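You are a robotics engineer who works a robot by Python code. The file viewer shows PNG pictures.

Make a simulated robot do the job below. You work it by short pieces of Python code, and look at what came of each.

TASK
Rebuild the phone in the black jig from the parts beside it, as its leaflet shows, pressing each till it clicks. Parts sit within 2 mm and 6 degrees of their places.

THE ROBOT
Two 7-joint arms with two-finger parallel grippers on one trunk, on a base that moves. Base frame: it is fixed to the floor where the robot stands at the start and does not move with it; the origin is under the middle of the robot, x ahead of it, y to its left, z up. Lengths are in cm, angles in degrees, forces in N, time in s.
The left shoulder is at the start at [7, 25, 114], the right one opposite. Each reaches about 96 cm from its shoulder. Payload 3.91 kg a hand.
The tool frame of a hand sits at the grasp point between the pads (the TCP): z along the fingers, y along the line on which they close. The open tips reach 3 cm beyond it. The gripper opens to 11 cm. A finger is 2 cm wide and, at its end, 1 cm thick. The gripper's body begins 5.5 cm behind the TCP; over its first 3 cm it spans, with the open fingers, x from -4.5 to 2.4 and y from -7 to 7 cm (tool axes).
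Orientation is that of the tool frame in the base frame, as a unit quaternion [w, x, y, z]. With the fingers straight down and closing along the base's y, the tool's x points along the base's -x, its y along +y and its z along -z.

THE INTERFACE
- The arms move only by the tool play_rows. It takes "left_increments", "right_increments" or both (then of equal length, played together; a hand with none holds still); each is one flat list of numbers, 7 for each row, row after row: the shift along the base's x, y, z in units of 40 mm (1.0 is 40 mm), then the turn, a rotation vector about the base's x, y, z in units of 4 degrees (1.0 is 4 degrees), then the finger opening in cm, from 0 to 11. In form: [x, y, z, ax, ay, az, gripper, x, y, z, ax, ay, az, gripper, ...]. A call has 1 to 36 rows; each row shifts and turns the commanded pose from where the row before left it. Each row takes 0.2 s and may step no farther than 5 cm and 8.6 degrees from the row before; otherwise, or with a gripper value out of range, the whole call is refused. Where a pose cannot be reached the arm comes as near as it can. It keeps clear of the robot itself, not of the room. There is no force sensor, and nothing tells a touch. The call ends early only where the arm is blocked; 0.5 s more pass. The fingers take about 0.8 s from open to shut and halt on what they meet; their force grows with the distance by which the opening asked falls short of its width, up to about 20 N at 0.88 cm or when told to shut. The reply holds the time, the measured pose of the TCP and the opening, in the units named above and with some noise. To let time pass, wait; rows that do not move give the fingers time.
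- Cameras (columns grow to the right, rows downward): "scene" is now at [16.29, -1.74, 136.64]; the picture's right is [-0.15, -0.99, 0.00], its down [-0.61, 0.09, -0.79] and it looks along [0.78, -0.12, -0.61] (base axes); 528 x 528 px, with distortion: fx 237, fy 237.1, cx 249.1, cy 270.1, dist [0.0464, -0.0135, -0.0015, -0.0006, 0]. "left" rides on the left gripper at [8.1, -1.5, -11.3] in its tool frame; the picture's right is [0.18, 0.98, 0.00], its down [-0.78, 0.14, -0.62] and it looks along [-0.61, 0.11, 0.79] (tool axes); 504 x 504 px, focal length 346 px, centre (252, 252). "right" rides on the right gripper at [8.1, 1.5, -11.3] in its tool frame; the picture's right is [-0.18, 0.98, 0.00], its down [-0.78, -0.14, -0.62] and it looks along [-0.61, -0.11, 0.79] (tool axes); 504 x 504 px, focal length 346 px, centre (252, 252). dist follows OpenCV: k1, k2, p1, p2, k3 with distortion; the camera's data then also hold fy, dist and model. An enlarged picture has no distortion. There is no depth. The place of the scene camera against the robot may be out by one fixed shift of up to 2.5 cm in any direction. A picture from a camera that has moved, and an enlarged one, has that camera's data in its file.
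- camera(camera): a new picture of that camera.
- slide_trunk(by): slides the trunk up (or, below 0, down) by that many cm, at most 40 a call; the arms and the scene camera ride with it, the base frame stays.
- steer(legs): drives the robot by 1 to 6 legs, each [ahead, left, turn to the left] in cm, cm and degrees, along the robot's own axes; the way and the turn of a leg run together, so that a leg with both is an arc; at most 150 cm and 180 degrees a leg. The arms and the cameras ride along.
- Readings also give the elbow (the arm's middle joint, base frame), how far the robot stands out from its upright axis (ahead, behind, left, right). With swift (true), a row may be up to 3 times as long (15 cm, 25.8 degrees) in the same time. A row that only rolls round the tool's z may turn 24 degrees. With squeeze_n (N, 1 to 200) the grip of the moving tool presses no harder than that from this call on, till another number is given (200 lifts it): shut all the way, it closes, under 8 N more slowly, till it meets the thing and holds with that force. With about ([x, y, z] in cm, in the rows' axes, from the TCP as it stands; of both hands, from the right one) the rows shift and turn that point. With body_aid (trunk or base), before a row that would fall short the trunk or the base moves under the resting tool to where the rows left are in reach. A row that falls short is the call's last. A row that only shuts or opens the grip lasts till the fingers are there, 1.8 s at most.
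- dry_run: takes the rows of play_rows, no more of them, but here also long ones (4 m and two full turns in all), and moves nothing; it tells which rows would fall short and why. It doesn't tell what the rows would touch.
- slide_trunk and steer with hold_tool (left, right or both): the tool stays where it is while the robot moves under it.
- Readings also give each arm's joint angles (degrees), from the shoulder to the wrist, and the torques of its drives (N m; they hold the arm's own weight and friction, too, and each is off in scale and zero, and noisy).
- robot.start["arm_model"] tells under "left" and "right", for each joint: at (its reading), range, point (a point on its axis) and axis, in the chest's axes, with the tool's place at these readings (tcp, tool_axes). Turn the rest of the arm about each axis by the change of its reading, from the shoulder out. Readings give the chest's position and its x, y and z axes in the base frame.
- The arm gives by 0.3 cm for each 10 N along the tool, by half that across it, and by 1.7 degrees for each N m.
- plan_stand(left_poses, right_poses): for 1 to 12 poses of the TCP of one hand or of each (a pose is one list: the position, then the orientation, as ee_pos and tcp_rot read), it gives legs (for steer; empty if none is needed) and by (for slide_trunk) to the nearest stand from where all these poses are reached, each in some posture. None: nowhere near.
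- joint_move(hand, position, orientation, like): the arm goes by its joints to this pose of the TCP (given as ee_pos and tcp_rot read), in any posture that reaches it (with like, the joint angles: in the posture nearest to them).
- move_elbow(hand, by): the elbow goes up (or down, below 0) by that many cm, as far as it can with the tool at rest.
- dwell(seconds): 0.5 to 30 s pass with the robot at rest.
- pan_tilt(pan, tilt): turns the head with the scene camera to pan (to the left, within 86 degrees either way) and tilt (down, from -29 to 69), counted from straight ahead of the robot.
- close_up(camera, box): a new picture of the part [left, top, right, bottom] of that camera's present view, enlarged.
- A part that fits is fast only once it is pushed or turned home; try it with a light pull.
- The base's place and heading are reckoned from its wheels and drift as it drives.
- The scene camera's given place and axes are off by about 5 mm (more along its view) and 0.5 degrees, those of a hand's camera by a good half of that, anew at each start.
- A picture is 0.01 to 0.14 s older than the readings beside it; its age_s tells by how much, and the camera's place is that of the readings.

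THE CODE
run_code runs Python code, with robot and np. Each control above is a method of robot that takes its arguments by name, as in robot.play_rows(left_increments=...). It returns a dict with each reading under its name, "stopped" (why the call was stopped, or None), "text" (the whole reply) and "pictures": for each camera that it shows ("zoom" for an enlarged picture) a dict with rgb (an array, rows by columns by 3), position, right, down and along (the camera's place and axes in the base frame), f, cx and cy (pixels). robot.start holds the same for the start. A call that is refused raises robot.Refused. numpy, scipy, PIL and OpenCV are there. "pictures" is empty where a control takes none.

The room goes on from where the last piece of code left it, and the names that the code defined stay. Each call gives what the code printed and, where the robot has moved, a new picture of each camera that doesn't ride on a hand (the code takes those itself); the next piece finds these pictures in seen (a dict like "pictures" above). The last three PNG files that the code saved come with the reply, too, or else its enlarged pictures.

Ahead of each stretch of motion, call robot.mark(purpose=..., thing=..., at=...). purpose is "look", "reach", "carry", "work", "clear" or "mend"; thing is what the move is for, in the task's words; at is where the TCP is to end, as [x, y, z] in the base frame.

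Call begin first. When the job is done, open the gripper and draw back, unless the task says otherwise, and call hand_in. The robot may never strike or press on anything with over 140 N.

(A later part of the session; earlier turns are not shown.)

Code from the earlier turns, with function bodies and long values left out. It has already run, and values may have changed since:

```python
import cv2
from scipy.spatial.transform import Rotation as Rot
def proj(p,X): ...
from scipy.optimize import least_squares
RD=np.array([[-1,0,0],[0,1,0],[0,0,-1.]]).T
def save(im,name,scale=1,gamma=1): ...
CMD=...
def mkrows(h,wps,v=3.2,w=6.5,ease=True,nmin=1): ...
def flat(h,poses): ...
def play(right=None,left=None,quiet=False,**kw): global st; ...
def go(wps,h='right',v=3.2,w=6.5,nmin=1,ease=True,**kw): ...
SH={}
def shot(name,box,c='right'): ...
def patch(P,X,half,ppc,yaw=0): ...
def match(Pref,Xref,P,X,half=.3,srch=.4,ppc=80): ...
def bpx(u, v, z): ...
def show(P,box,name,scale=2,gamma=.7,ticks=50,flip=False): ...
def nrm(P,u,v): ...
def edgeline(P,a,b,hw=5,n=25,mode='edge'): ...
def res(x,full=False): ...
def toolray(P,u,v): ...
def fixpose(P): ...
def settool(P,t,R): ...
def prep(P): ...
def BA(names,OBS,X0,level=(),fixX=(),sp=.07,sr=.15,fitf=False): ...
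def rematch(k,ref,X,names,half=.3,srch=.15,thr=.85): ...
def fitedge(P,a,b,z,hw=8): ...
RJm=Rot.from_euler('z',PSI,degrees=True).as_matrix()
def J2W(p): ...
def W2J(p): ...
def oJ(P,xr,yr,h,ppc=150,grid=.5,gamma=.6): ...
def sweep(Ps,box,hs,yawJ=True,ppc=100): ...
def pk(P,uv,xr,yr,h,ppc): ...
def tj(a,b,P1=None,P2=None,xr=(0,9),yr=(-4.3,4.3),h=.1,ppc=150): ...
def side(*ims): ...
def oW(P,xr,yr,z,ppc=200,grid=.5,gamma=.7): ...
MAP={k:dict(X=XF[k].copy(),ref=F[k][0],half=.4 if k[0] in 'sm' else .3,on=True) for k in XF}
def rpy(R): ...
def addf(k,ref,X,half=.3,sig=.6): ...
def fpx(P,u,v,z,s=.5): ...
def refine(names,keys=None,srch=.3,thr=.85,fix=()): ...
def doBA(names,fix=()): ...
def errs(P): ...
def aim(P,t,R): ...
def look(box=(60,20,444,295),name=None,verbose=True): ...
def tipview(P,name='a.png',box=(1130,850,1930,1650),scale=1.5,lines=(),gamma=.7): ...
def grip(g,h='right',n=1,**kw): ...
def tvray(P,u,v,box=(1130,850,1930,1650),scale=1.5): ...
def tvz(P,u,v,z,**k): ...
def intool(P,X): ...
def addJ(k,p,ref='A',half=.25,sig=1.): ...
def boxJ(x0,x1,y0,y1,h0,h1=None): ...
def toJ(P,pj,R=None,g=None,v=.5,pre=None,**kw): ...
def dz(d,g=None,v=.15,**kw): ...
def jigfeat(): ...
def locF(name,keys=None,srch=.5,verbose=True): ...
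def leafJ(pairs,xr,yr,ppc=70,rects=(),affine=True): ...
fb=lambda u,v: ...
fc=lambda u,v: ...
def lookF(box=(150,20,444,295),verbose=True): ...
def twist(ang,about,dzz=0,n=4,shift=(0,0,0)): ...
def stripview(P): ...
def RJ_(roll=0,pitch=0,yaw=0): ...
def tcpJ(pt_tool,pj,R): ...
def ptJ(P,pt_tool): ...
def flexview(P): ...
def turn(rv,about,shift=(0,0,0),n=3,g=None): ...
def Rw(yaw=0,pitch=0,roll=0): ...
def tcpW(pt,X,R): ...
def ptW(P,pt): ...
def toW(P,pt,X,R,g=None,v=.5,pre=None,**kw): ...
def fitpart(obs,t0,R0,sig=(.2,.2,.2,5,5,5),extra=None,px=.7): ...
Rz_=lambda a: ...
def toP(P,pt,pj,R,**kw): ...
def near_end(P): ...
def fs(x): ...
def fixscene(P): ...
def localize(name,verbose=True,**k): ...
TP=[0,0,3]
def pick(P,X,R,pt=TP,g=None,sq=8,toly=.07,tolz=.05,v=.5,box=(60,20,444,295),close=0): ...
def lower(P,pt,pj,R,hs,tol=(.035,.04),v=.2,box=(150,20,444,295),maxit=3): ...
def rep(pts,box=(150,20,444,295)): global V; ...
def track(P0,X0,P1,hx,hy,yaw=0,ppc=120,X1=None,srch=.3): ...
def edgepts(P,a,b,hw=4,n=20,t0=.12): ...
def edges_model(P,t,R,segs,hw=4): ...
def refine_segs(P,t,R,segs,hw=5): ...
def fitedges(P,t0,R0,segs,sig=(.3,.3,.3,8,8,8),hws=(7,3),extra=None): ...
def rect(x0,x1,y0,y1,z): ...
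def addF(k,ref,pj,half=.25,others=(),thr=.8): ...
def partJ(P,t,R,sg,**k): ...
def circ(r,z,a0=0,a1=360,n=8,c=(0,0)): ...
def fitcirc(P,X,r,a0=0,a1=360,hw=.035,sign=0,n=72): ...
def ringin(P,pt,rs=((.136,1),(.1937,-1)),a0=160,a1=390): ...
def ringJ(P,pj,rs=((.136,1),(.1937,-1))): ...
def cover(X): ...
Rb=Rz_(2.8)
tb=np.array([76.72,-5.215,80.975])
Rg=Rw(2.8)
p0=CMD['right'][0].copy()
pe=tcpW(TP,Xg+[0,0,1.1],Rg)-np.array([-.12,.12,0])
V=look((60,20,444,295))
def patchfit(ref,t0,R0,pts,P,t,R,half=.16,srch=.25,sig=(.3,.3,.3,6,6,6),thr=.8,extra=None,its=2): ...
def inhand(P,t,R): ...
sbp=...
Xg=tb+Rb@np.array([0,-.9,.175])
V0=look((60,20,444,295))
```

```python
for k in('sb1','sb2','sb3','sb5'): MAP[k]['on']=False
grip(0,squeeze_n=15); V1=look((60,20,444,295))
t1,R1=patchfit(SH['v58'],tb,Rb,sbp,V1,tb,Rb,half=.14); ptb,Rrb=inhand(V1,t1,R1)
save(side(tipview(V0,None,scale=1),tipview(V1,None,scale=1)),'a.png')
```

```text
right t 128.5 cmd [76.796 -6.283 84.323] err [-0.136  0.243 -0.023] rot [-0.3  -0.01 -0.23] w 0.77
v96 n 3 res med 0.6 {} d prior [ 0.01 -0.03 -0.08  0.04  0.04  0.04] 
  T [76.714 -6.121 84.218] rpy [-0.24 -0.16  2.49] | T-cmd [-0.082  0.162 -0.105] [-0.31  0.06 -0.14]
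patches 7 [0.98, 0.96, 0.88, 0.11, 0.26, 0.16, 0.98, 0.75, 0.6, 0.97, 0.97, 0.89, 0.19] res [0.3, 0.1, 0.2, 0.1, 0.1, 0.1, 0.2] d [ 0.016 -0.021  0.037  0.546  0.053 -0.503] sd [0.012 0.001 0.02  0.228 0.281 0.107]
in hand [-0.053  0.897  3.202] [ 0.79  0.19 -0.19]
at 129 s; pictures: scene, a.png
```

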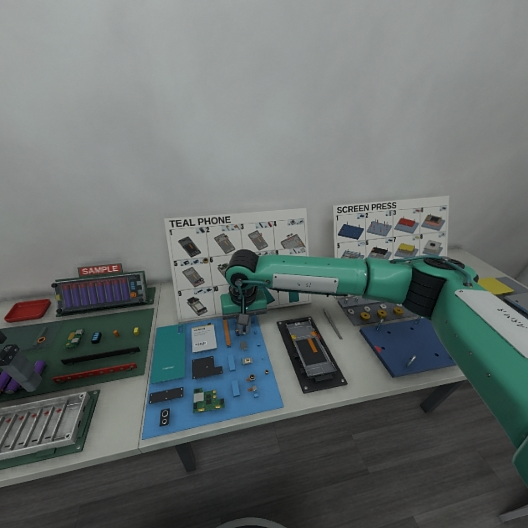

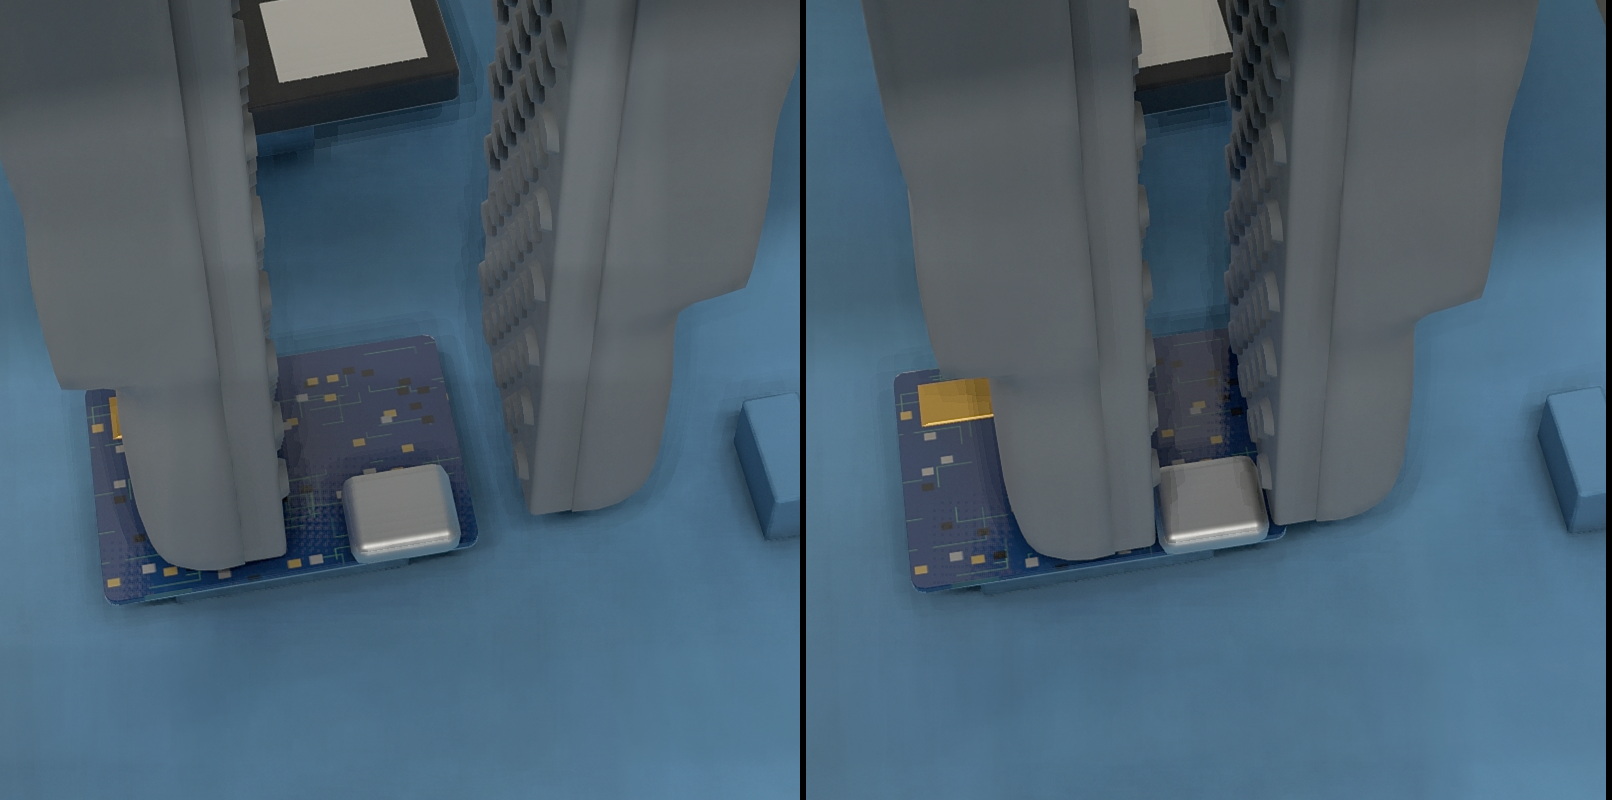

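```python
Rt=RJm@Rrb.T
robot.mark(purpose='carry',thing='sub-board',at=J2W(tcpJ(ptb,[-6.7,.9,.27],Rt)).round(2).tolist())
p0=CMD['right'][0].copy()
pe=J2W(tcpJ(ptb,[-6.68,.9,1.1],Rt))-np.array([-.12,.12,-.05])
go([(p0+[0,0,1.5],None,None),(p0+[-2,-2.5,3],None,None),(pe+[1.2,1.4,1.4],Rt,None),(pe,Rt,None)],quiet=True)
V=lookF((120,20,444,295)); tt,Rr_=V['T']
t1,R1=patchfit(SH['v58'],tb,Rb,sbp,V,tt+Rr_@ptb,Rr_@Rrb,half=.14); ptb,Rrb=inhand(V,t1,R1); print(W2J(t1))
save(V['rgb'][::-1,::-1],'b.png',.6,.7)
tipview(V,'a.png',lines=[(boxJ(-7.7,-5.7,-.6,2.4,0.11),(255,0,0))])
```

```text
v97 frame: n 3 res 0.0 J [-6.726 -0.044  4.406] rpy [-0.36 -0.16  0.08] d prior [-0.03 -0.07  0.07  0.2   0.29  0.01]
patches 7 [0.98, 0.96, 0.92, 0.22, 0.21, 0.14, 0.98, 0.74, 0.53, 0.97, 0.97, 0.89, 0.16] res [0.2, 0.0, 0.3, 0.1, 0.1, 0.1, 0.1] d [ 0.001  0.    -0.002  0.004 -0.002  0.009] sd [0.012 0.001 0.021 0.233 0.281 0.11 ]
in hand [-0.054  0.897  3.204] [ 0.79  0.18 -0.18]
[-6.664  0.833  1.197]
at 131 s; pictures: scene, b.png, a.png
```

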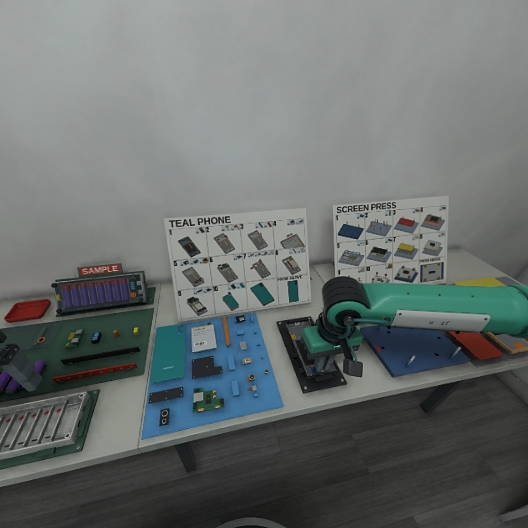

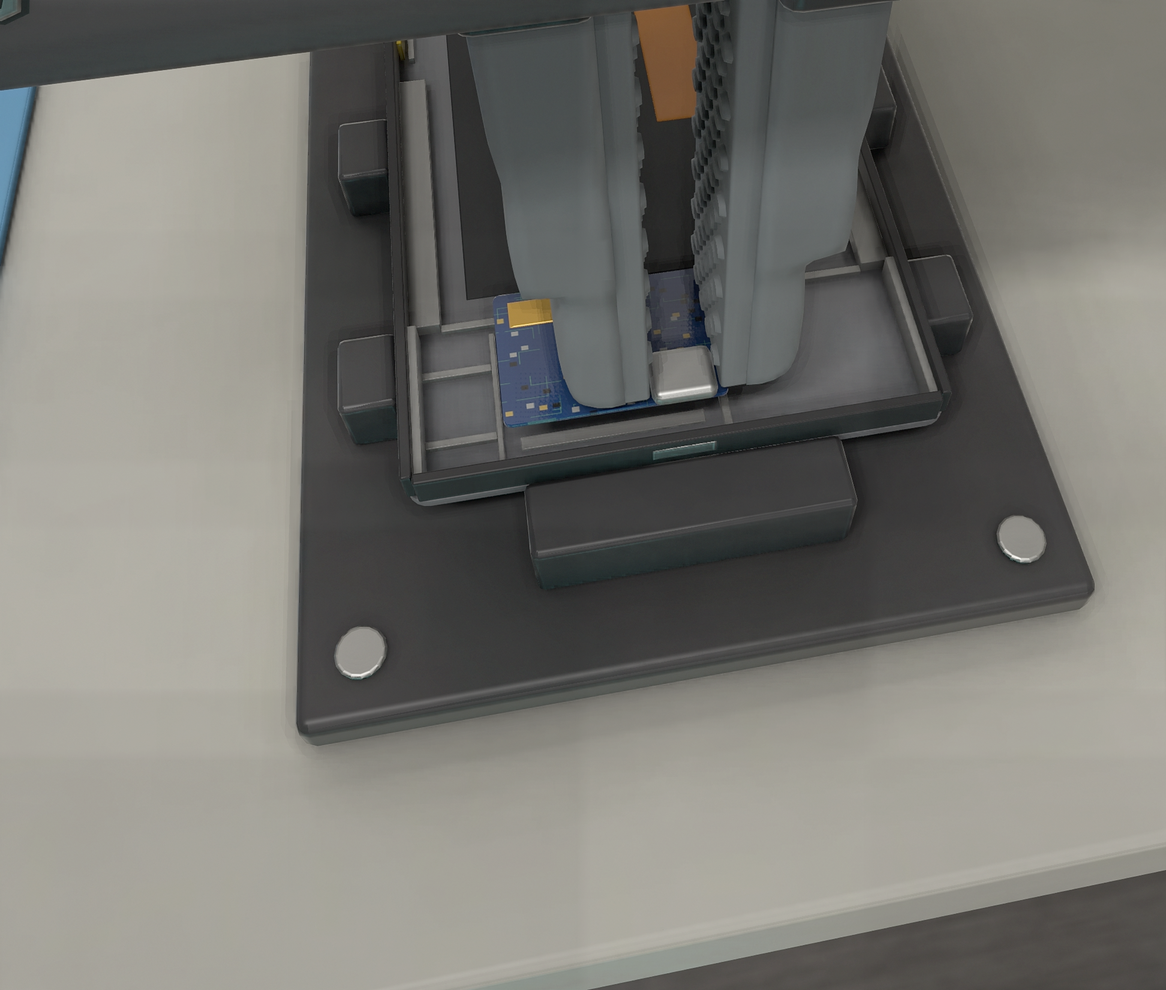

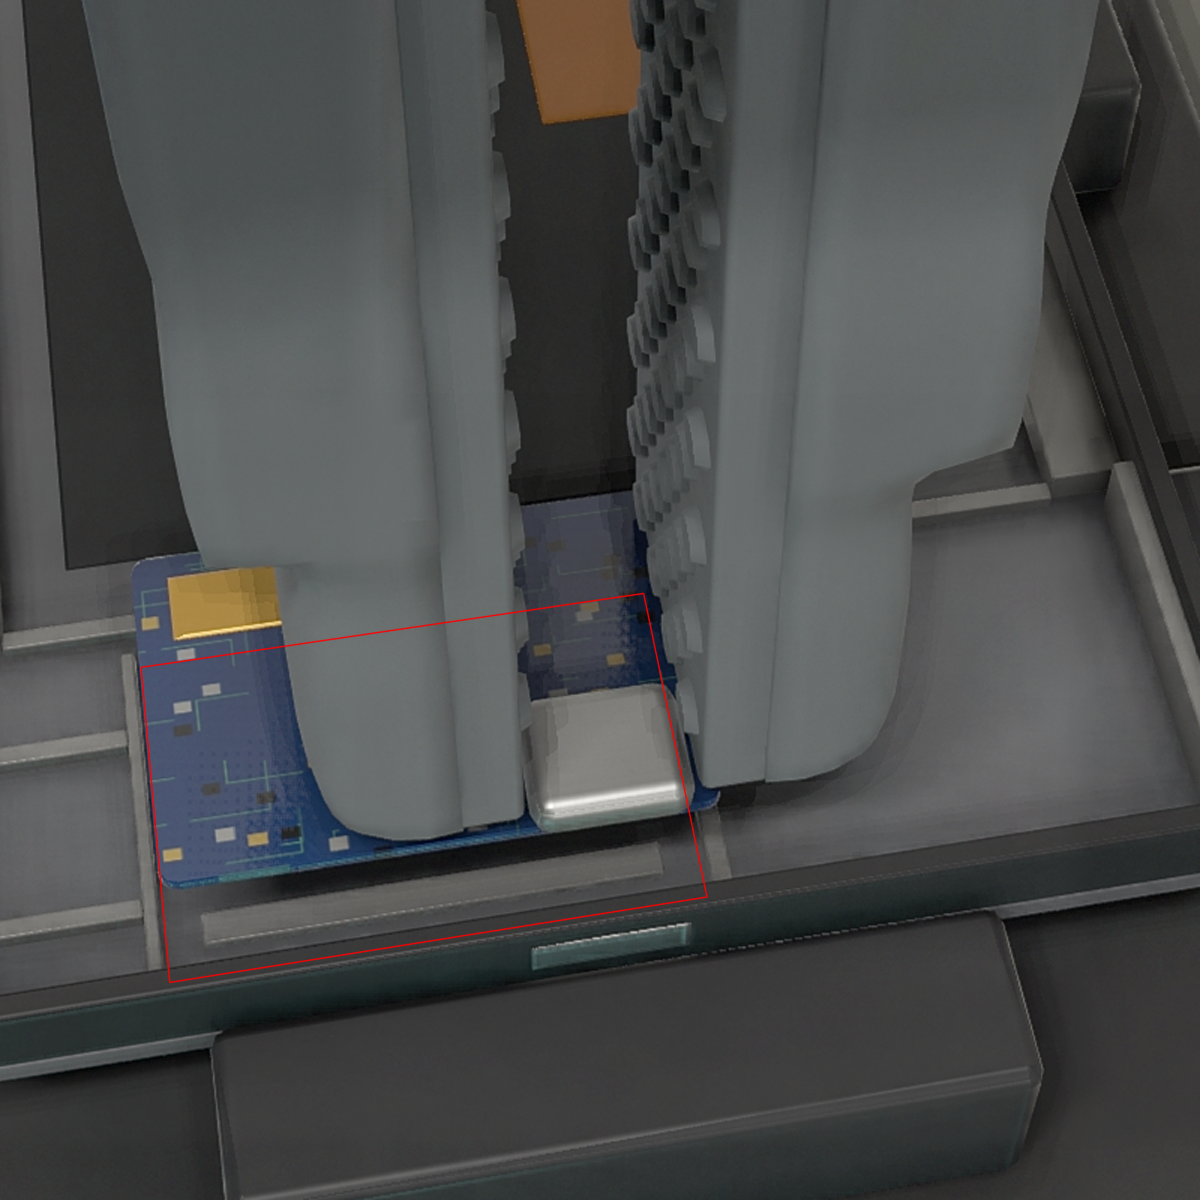

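```python
a=oJ(V,(-8.6,-4.4),(-4.2,4.2),0.11,200,.5,.5); b=oJ(SH['A'],(-8.6,-4.4),(-4.2,4.2),0.11,200,.5,.5)
save(np.vstack([a,b]),'a.png')
a=oJ(V,(-8.6,-4.4),(-4.2,4.2),0.565,200,.5,.5); b=oJ(SH['A'],(-8.6,-4.4),(-4.2,4.2),0.565,200,.5,.5)
save(np.vstack([a,b]),'b.png')
```

```text
at 131 s; pictures: a.png, b.png
```

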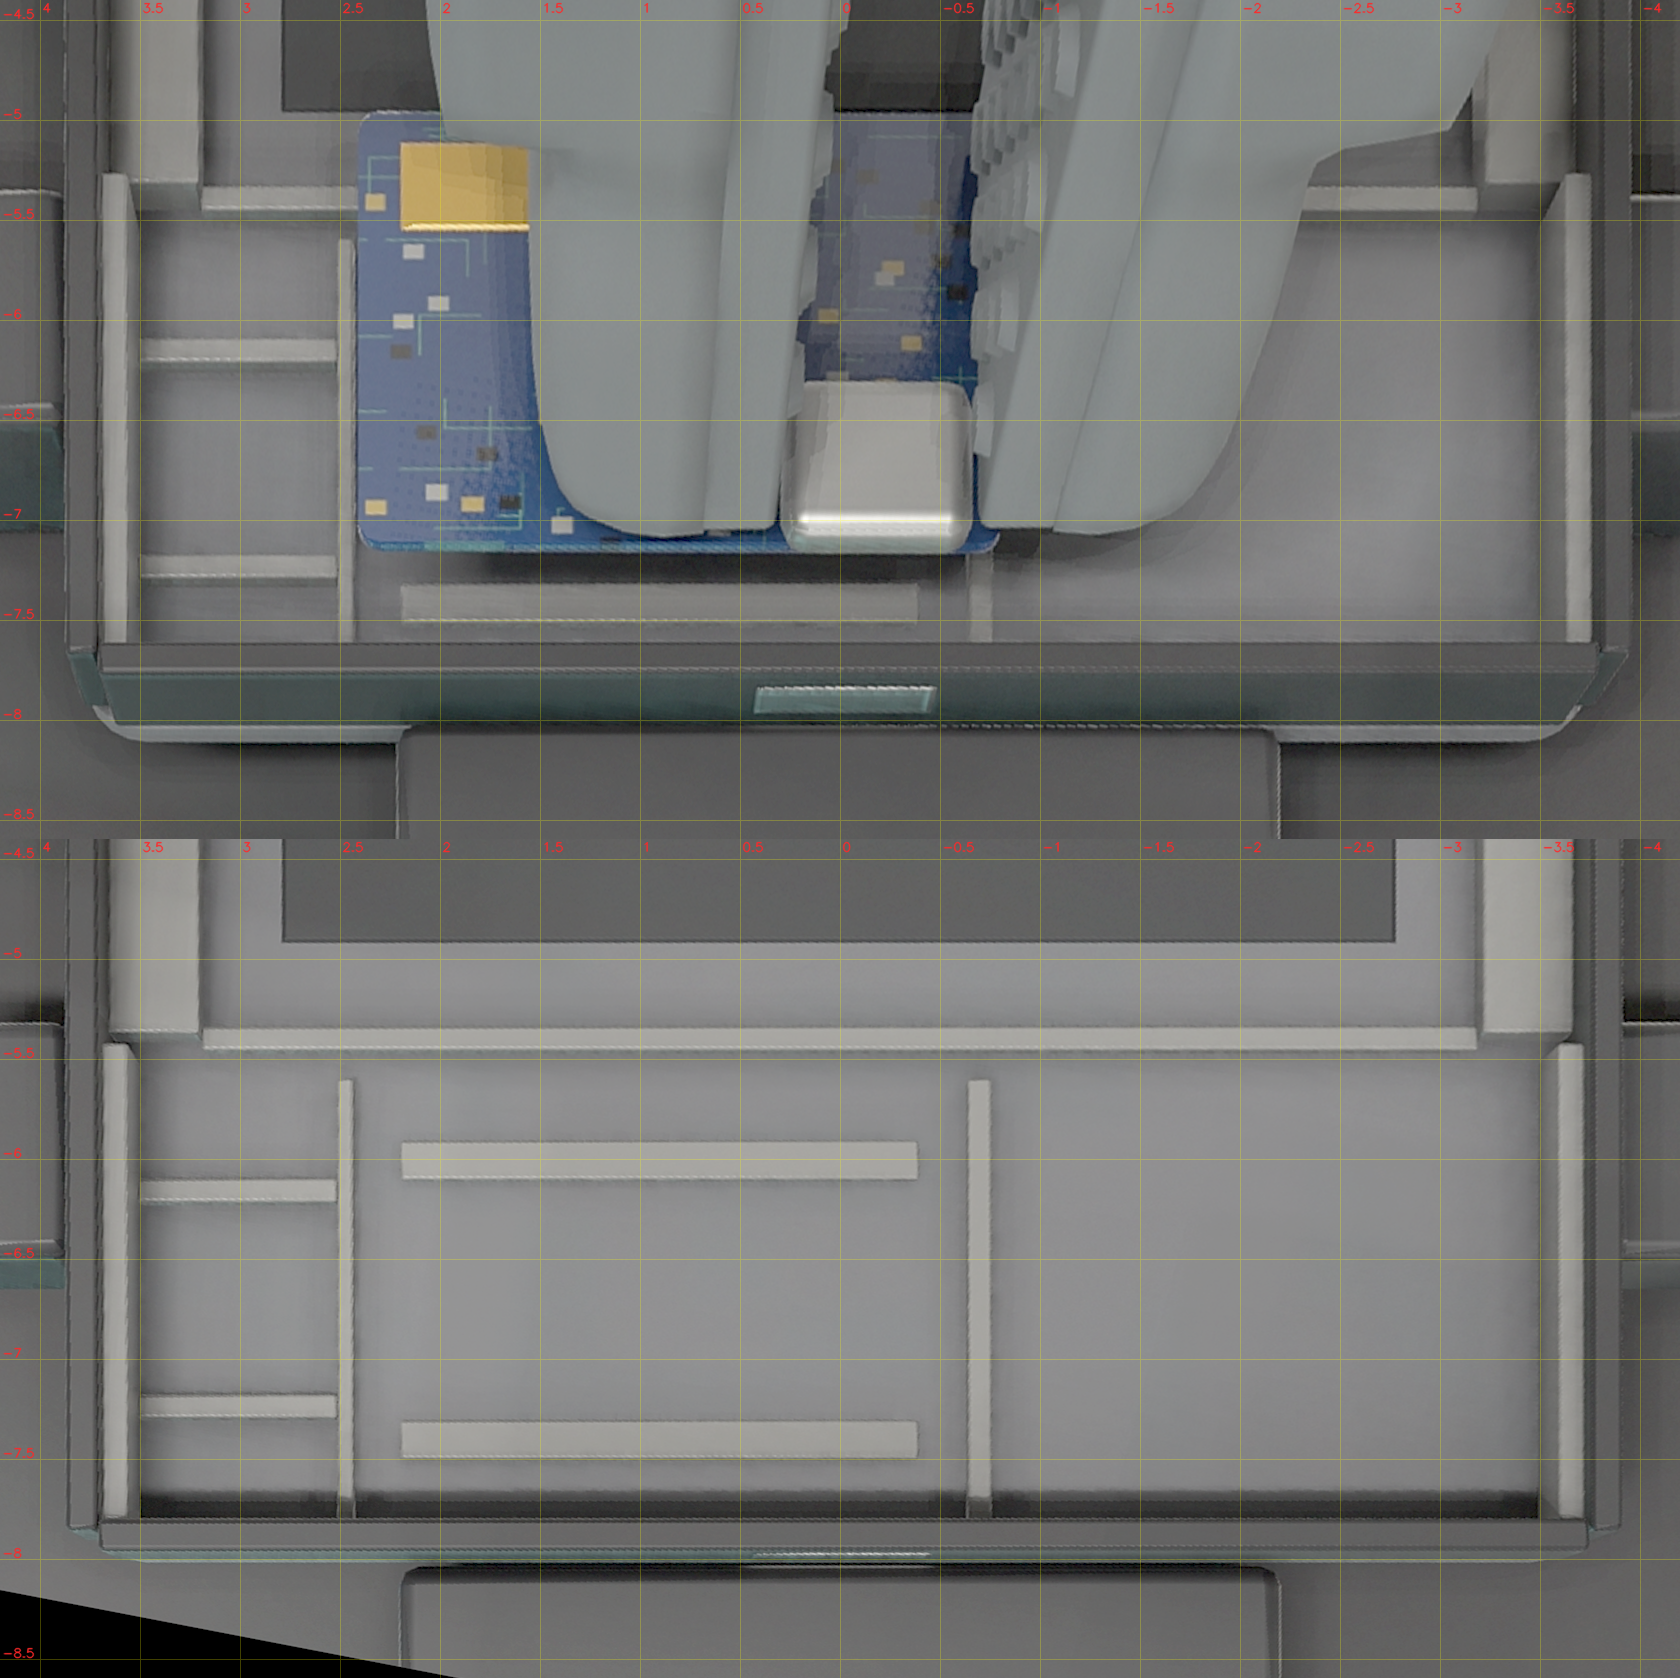

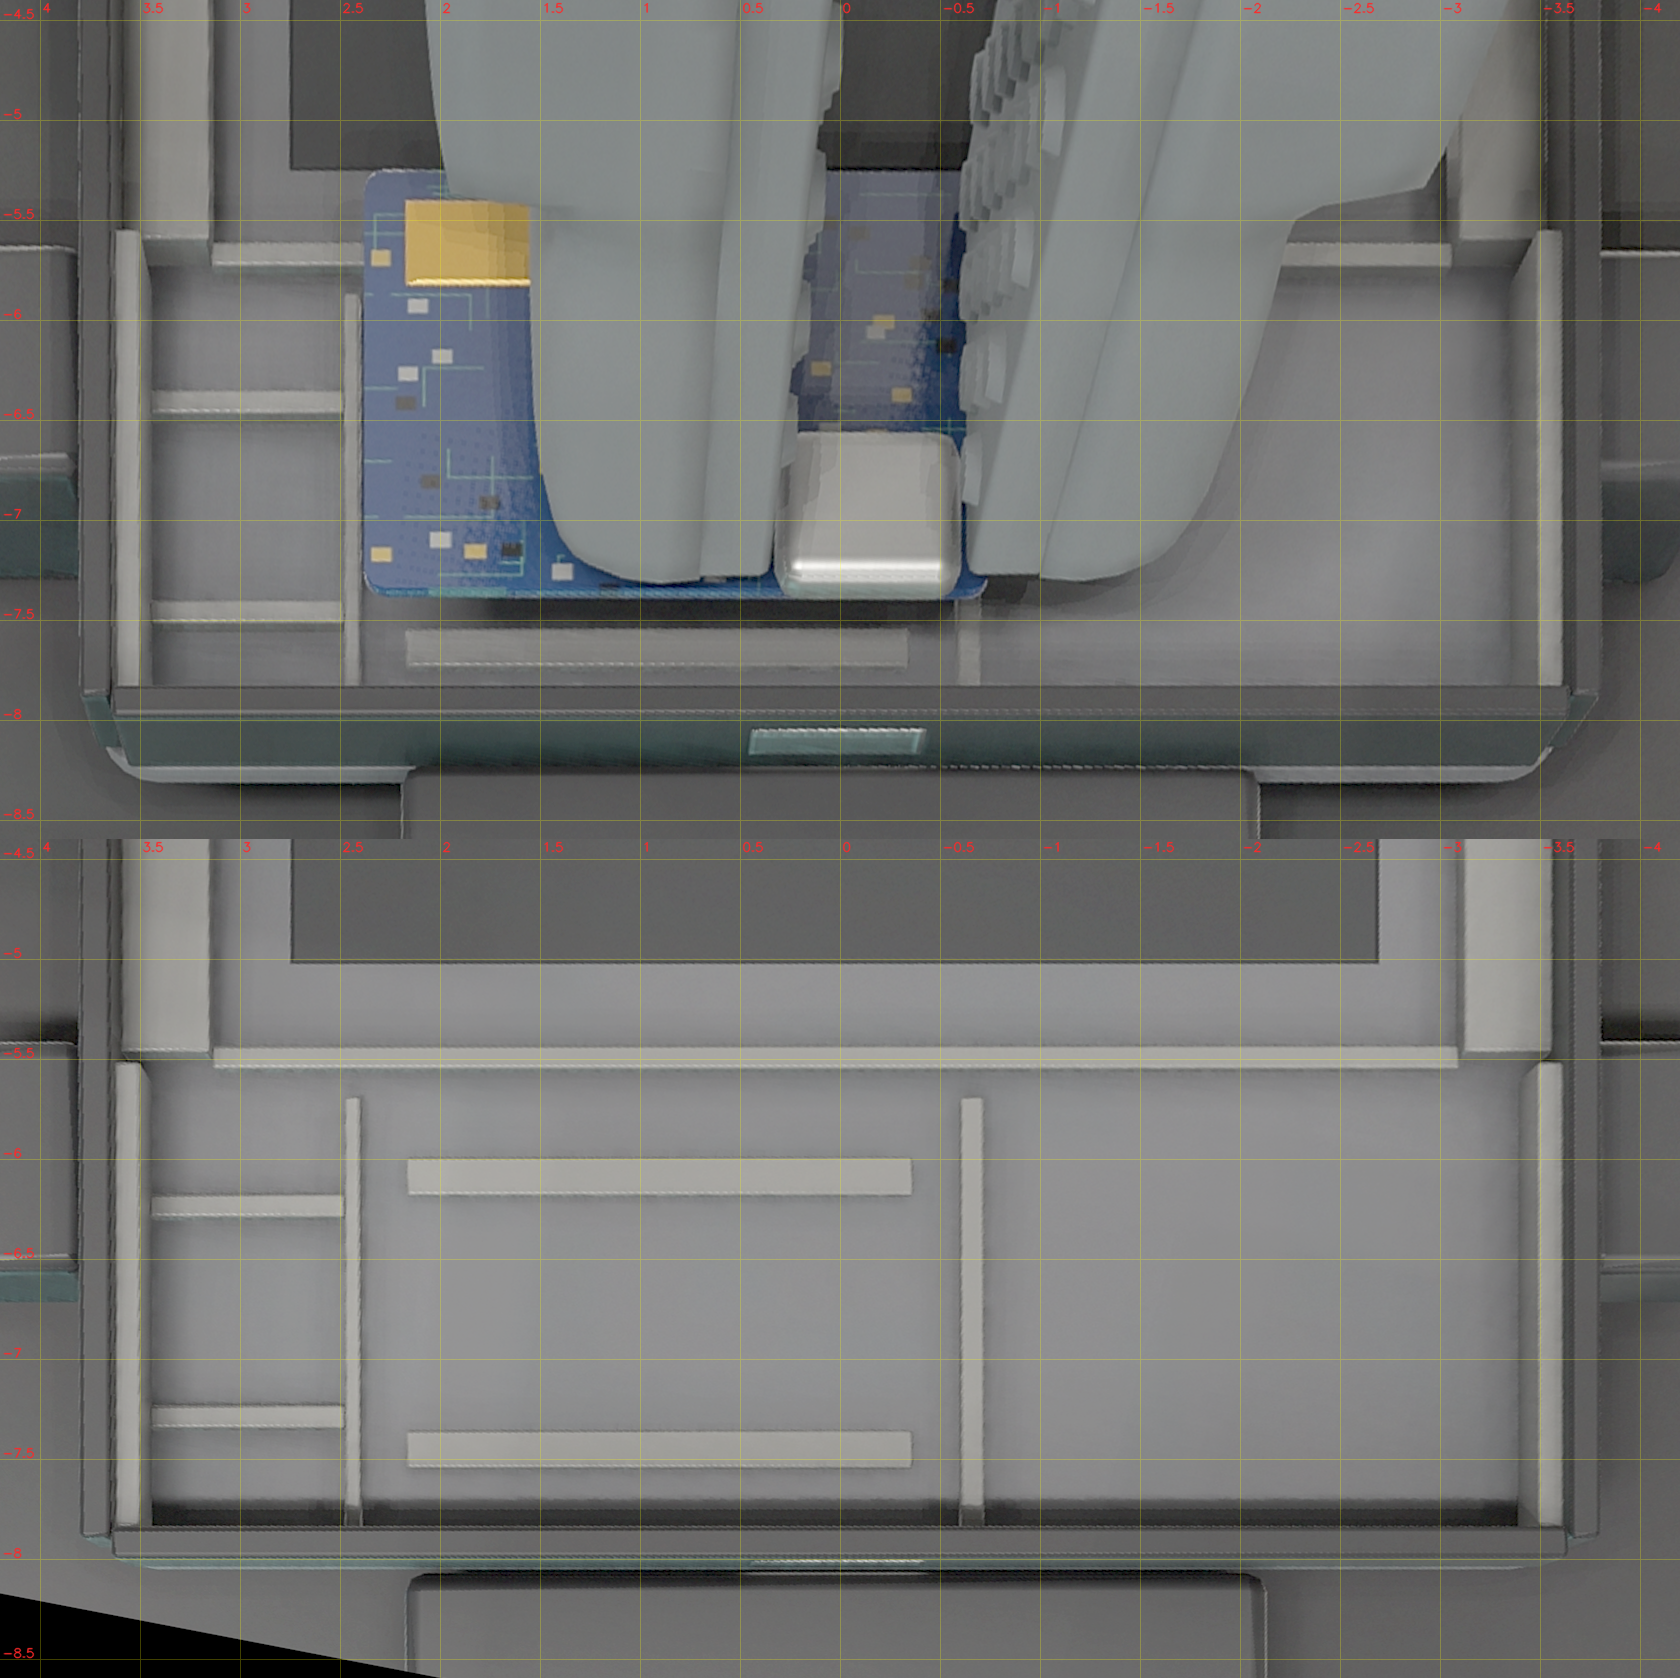

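```python
for k,pj,hf in[('n1',(-5.55,3.58,.465),.16),('n2',(-5.55,-3.58,.465),.16),('n3',(-7.87,3.62,.55),.16),('n4',(-7.87,-3.6,.55),.16),('n5',(-.5,3.3,.22),.22),('n6',(-5.4,-3.15,.11),.16),('n7',(-6.15,2.55,.11),.18),('n8',(-7.22,2.55,.11),.18),('n9',(-5.4,3.15,.11),.16)]:
    addF(k,'v97',pj,hf)
BX=(120,20,444,295)
Rt=RJm@Rrb.T
V,ok=lower(V,ptb,[-6.695,.9],Rt,[.72,.33],v=.3,box=BX)
tipview(V,'a.png',lines=[(boxJ(-7.7,-5.7,-.6,2.4,0.11),(255,0,0))])
```

```text
n1 [-5.55   3.58   0.465] {'v97': 0.0}
n2 [-5.55  -3.58   0.465] {'v97': 0.0}
n3 [-7.87  3.62  0.55] {'v97': 0.0}
n4 [-7.87 -3.6   0.55] {'v97': 0.0}
n5 [-0.5   3.3   0.22] {'v97': 0.0}
n6 [-5.4  -3.15  0.11] {'v97': 0.0}
n7 [-6.15  2.55  0.11] {'v97': 0.0}
n8 [-7.22  2.55  0.11] {'v97': 0.0}
n9 [-5.4   3.15  0.11] {'v97': 0.0}
t 131.9 h 0.72 -> [-6.662  0.893  0.744] [-0.87  0.1   0.08] ez 0.07
t 132.6 h 0.33 -> [-6.725  0.908  0.33 ] [-0.85  0.14  0.1 ] ez 0.07
at 133 s; pictures: scene, a.png
```

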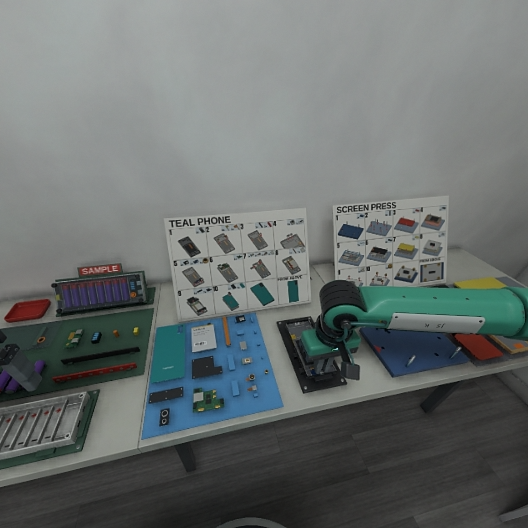

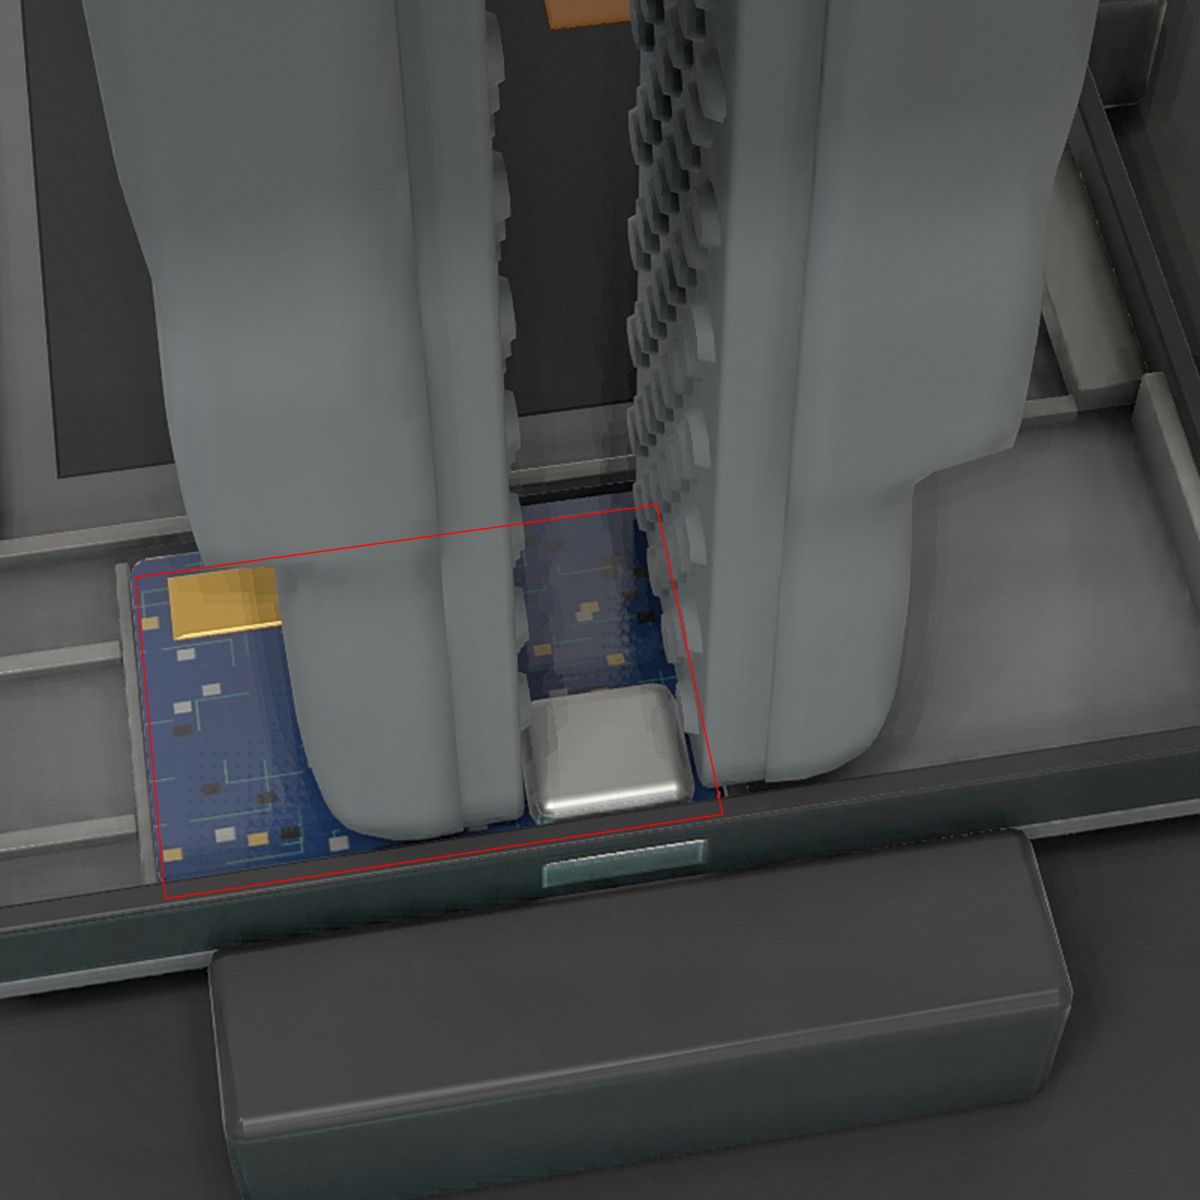

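```python
robot.mark(purpose='work',thing='sub-board',at=J2W(tcpJ(ptb,[-6.7,.9,.13],Rt)).round(2).tolist())
e0=errs(V)[0][2]-.03
go([(CMD['right'][0]+RJm@np.array([.025,0,-.05]),None,None),(CMD['right'][0]+RJm@np.array([.025,0,-.7]),None,None)],v=.25,quiet=True)
rep([TP,ptb],BX); tt,Rr_=V['T']
t1,R1=patchfit(SH['v58'],tb,Rb,sbp,V,tt+Rr_@ptb,Rr_@Rrb,half=.14); inhand(V,t1,R1); print(W2J(t1),Rot.from_matrix(RJm.T@R1).as_euler('xyz',degrees=True).round(1))
tipview(V,'a.png',lines=[(boxJ(-7.7,-5.7,-.6,2.4,0.12),(255,0,0))])
```

```text
133.9 F 16.8 [-6.766 -0.003  0.32 ] [-6.715  0.892  0.104] [-0.81  0.05  0.19] [11.77, 2.82, 4.98, 2.08, -0.03, -0.12, -0.03]
patches 5 [0.85, 0.91, 0.55, -0.24, 0.27, 0.15, 0.98, 0.74, 0.58, 0.97, 0.96, 0.74, 0.15] res [0.1, 0.1, 0.0, 0.0, 0.1] d [ 0.005  0.001  0.092  0.73  -0.779 -0.046] sd [0.012 0.001 0.021 0.263 0.322 0.128]
in hand [-0.059  0.896  3.112] [ 1.48 -0.63 -0.24]
[-6.71   0.892  0.196] [ 0.7 -0.6 -0. ]
at 134 s; pictures: scene, a.png
```

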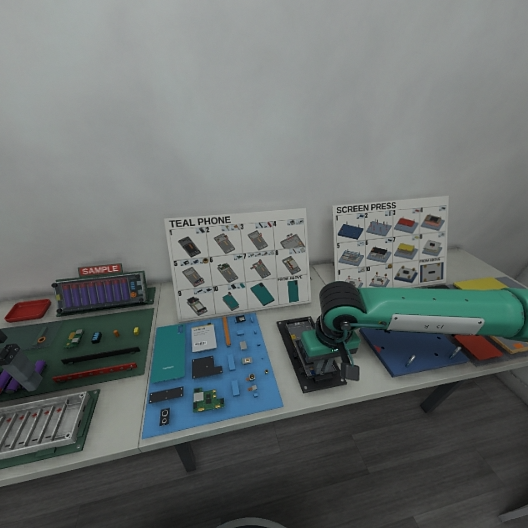

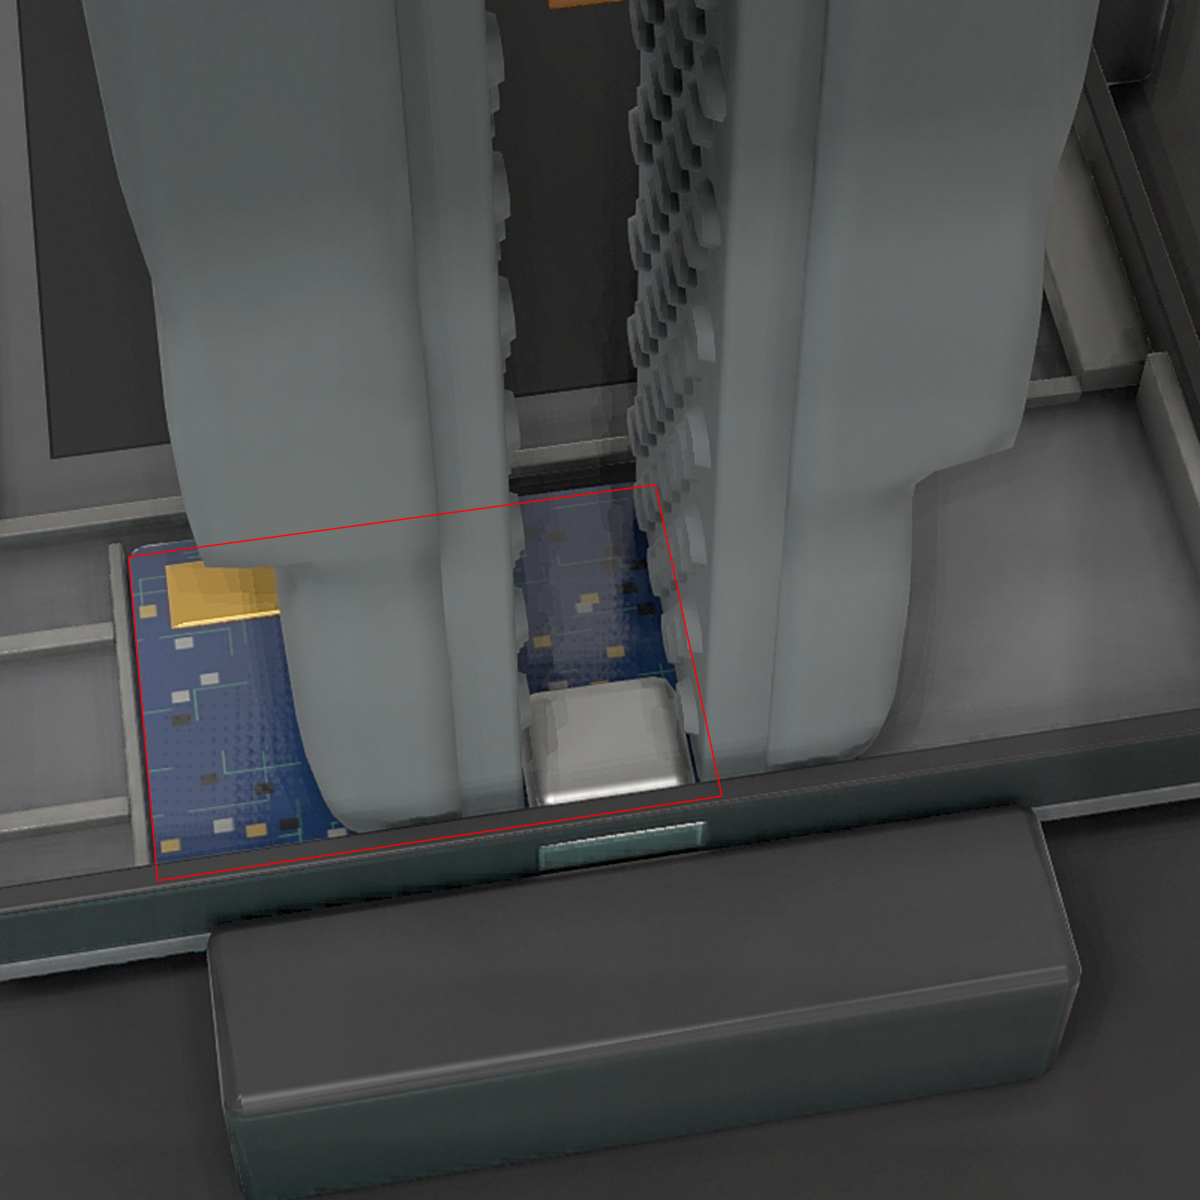

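```python
def sbrep():
    rep([TP],BX); tt,Rr_=V['T']
    t1,R1=patchfit(SH['v58'],tb,Rb,sbp,V,J2W([-6.7,.9,.2]),RJm,half=.14); print('board',W2J(t1),Rot.from_matrix(RJm.T@R1).as_euler('xyz',degrees=True).round(1))
dz(-.3,v=.2,quiet=True); sbrep()
tipview(V,'a.png',lines=[(boxJ(-7.7,-5.7,-.6,2.4,0.12),(255,0,0))])
```

```text
134.6 F 26.2 [-6.767 -0.002  0.302] [-0.79 -0.01  0.18] [9.93, 2.4, 2.98, 1.19, -0.05, -0.38, 0.03]
patches 5 [0.85, 0.91, 0.52, -0.23, 0.27, 0.14, 0.98, 0.73, 0.58, 0.96, 0.97, 0.74, 0.15] res [0.1, 0.1, 0.0, 0.0, 0.1] d [-0.006 -0.008 -0.012  0.802 -0.558 -0.038] sd [0.012 0.001 0.021 0.262 0.322 0.129]
board [-6.707  0.893  0.188] [ 0.8 -0.6 -0. ]
at 135 s; pictures: scene, a.png
```

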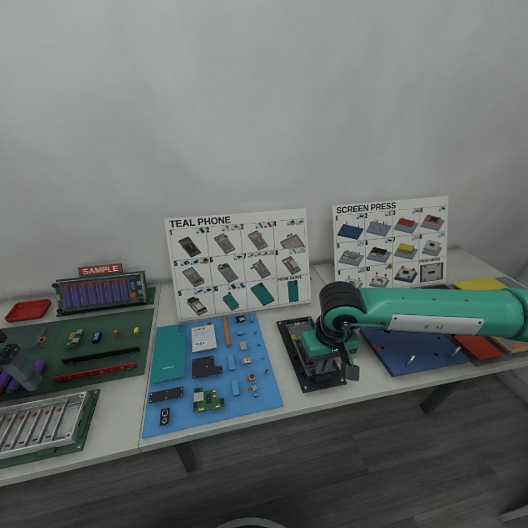

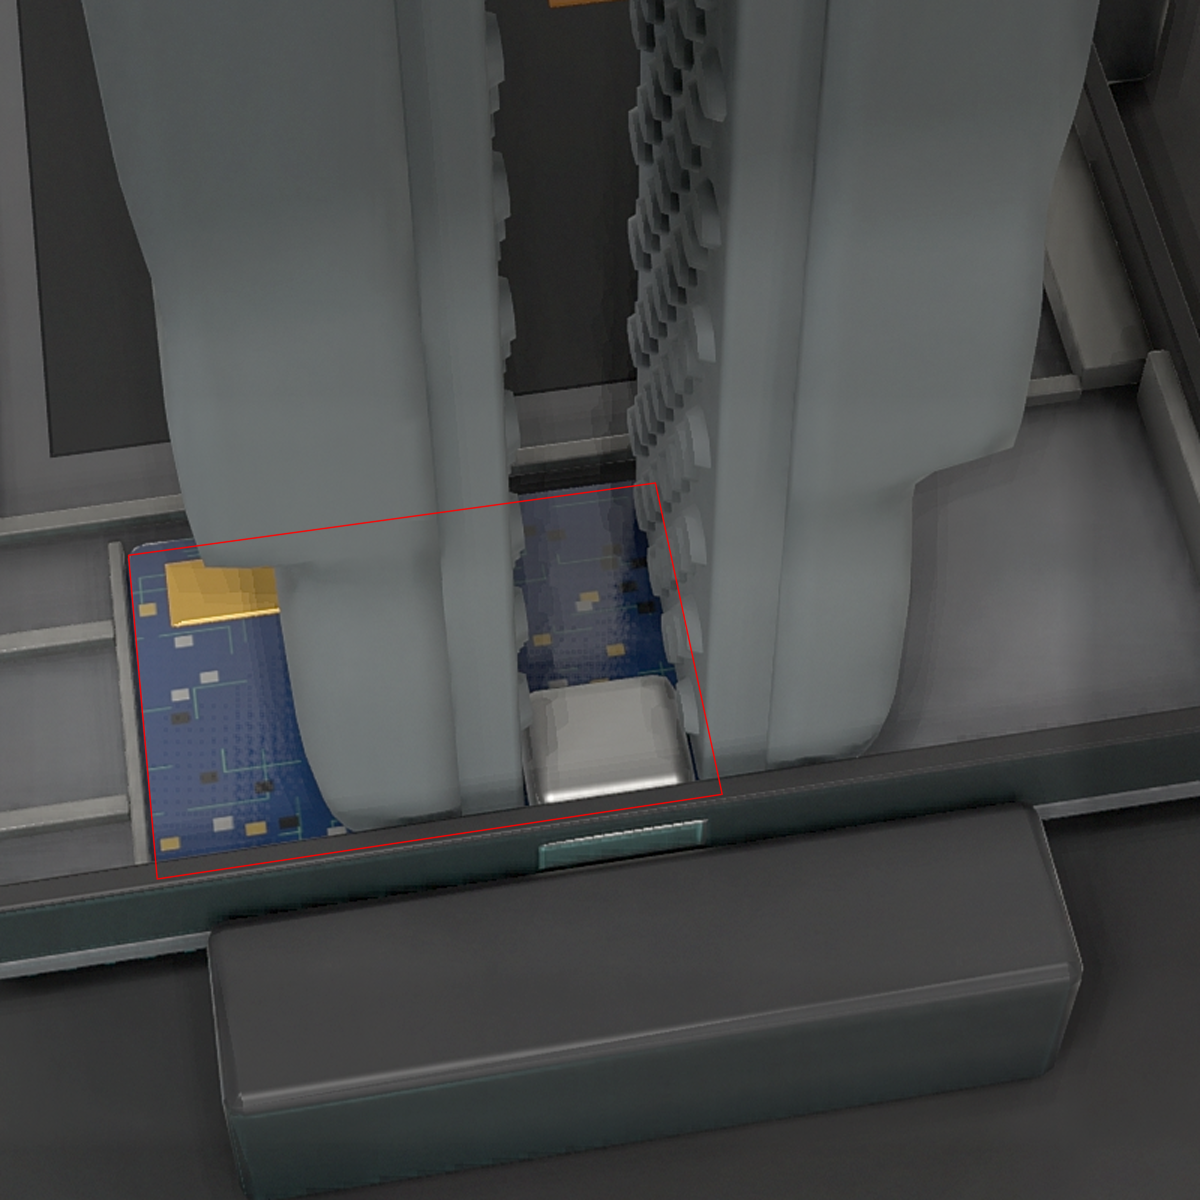

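```python
dz(26.2*.03+.17,v=.3,quiet=True); sbrep(); print(V['T'][0]-V['prior'][0], rpy(V['T'][1]),rpy(V['prior'][1]))
tipview(V,'a.png',lines=[(boxJ(-7.7,-5.7,-.6,2.4,0.12),(255,0,0))])
```

```text
136.0 F -5.1 [-6.765 -0.002  0.318] [-0.57 -0.79  0.22] [17.16, 1.97, 8.91, 3.2, -0.13, 0.03, 0.12]
patches 6 [0.85, 0.9, 0.49, -0.24, 0.25, 0.16, 0.98, 0.74, 0.58, 0.96, 0.97, 0.9, 0.14] res [0.1, 0.1, 0.0, 0.0, 0.1, 0.1] d [-0.011 -0.008 -0.002  0.351 -0.195 -0.015] sd [0.012 0.001 0.021 0.246 0.3   0.123]
board [-6.712  0.893  0.198] [ 0.3 -0.2 -0. ]
[ 0.014 -0.141 -0.122] [-0.57 -0.79  3.09] [-1.22 -0.47  2.92]
at 136 s; pictures: scene, a.png
```

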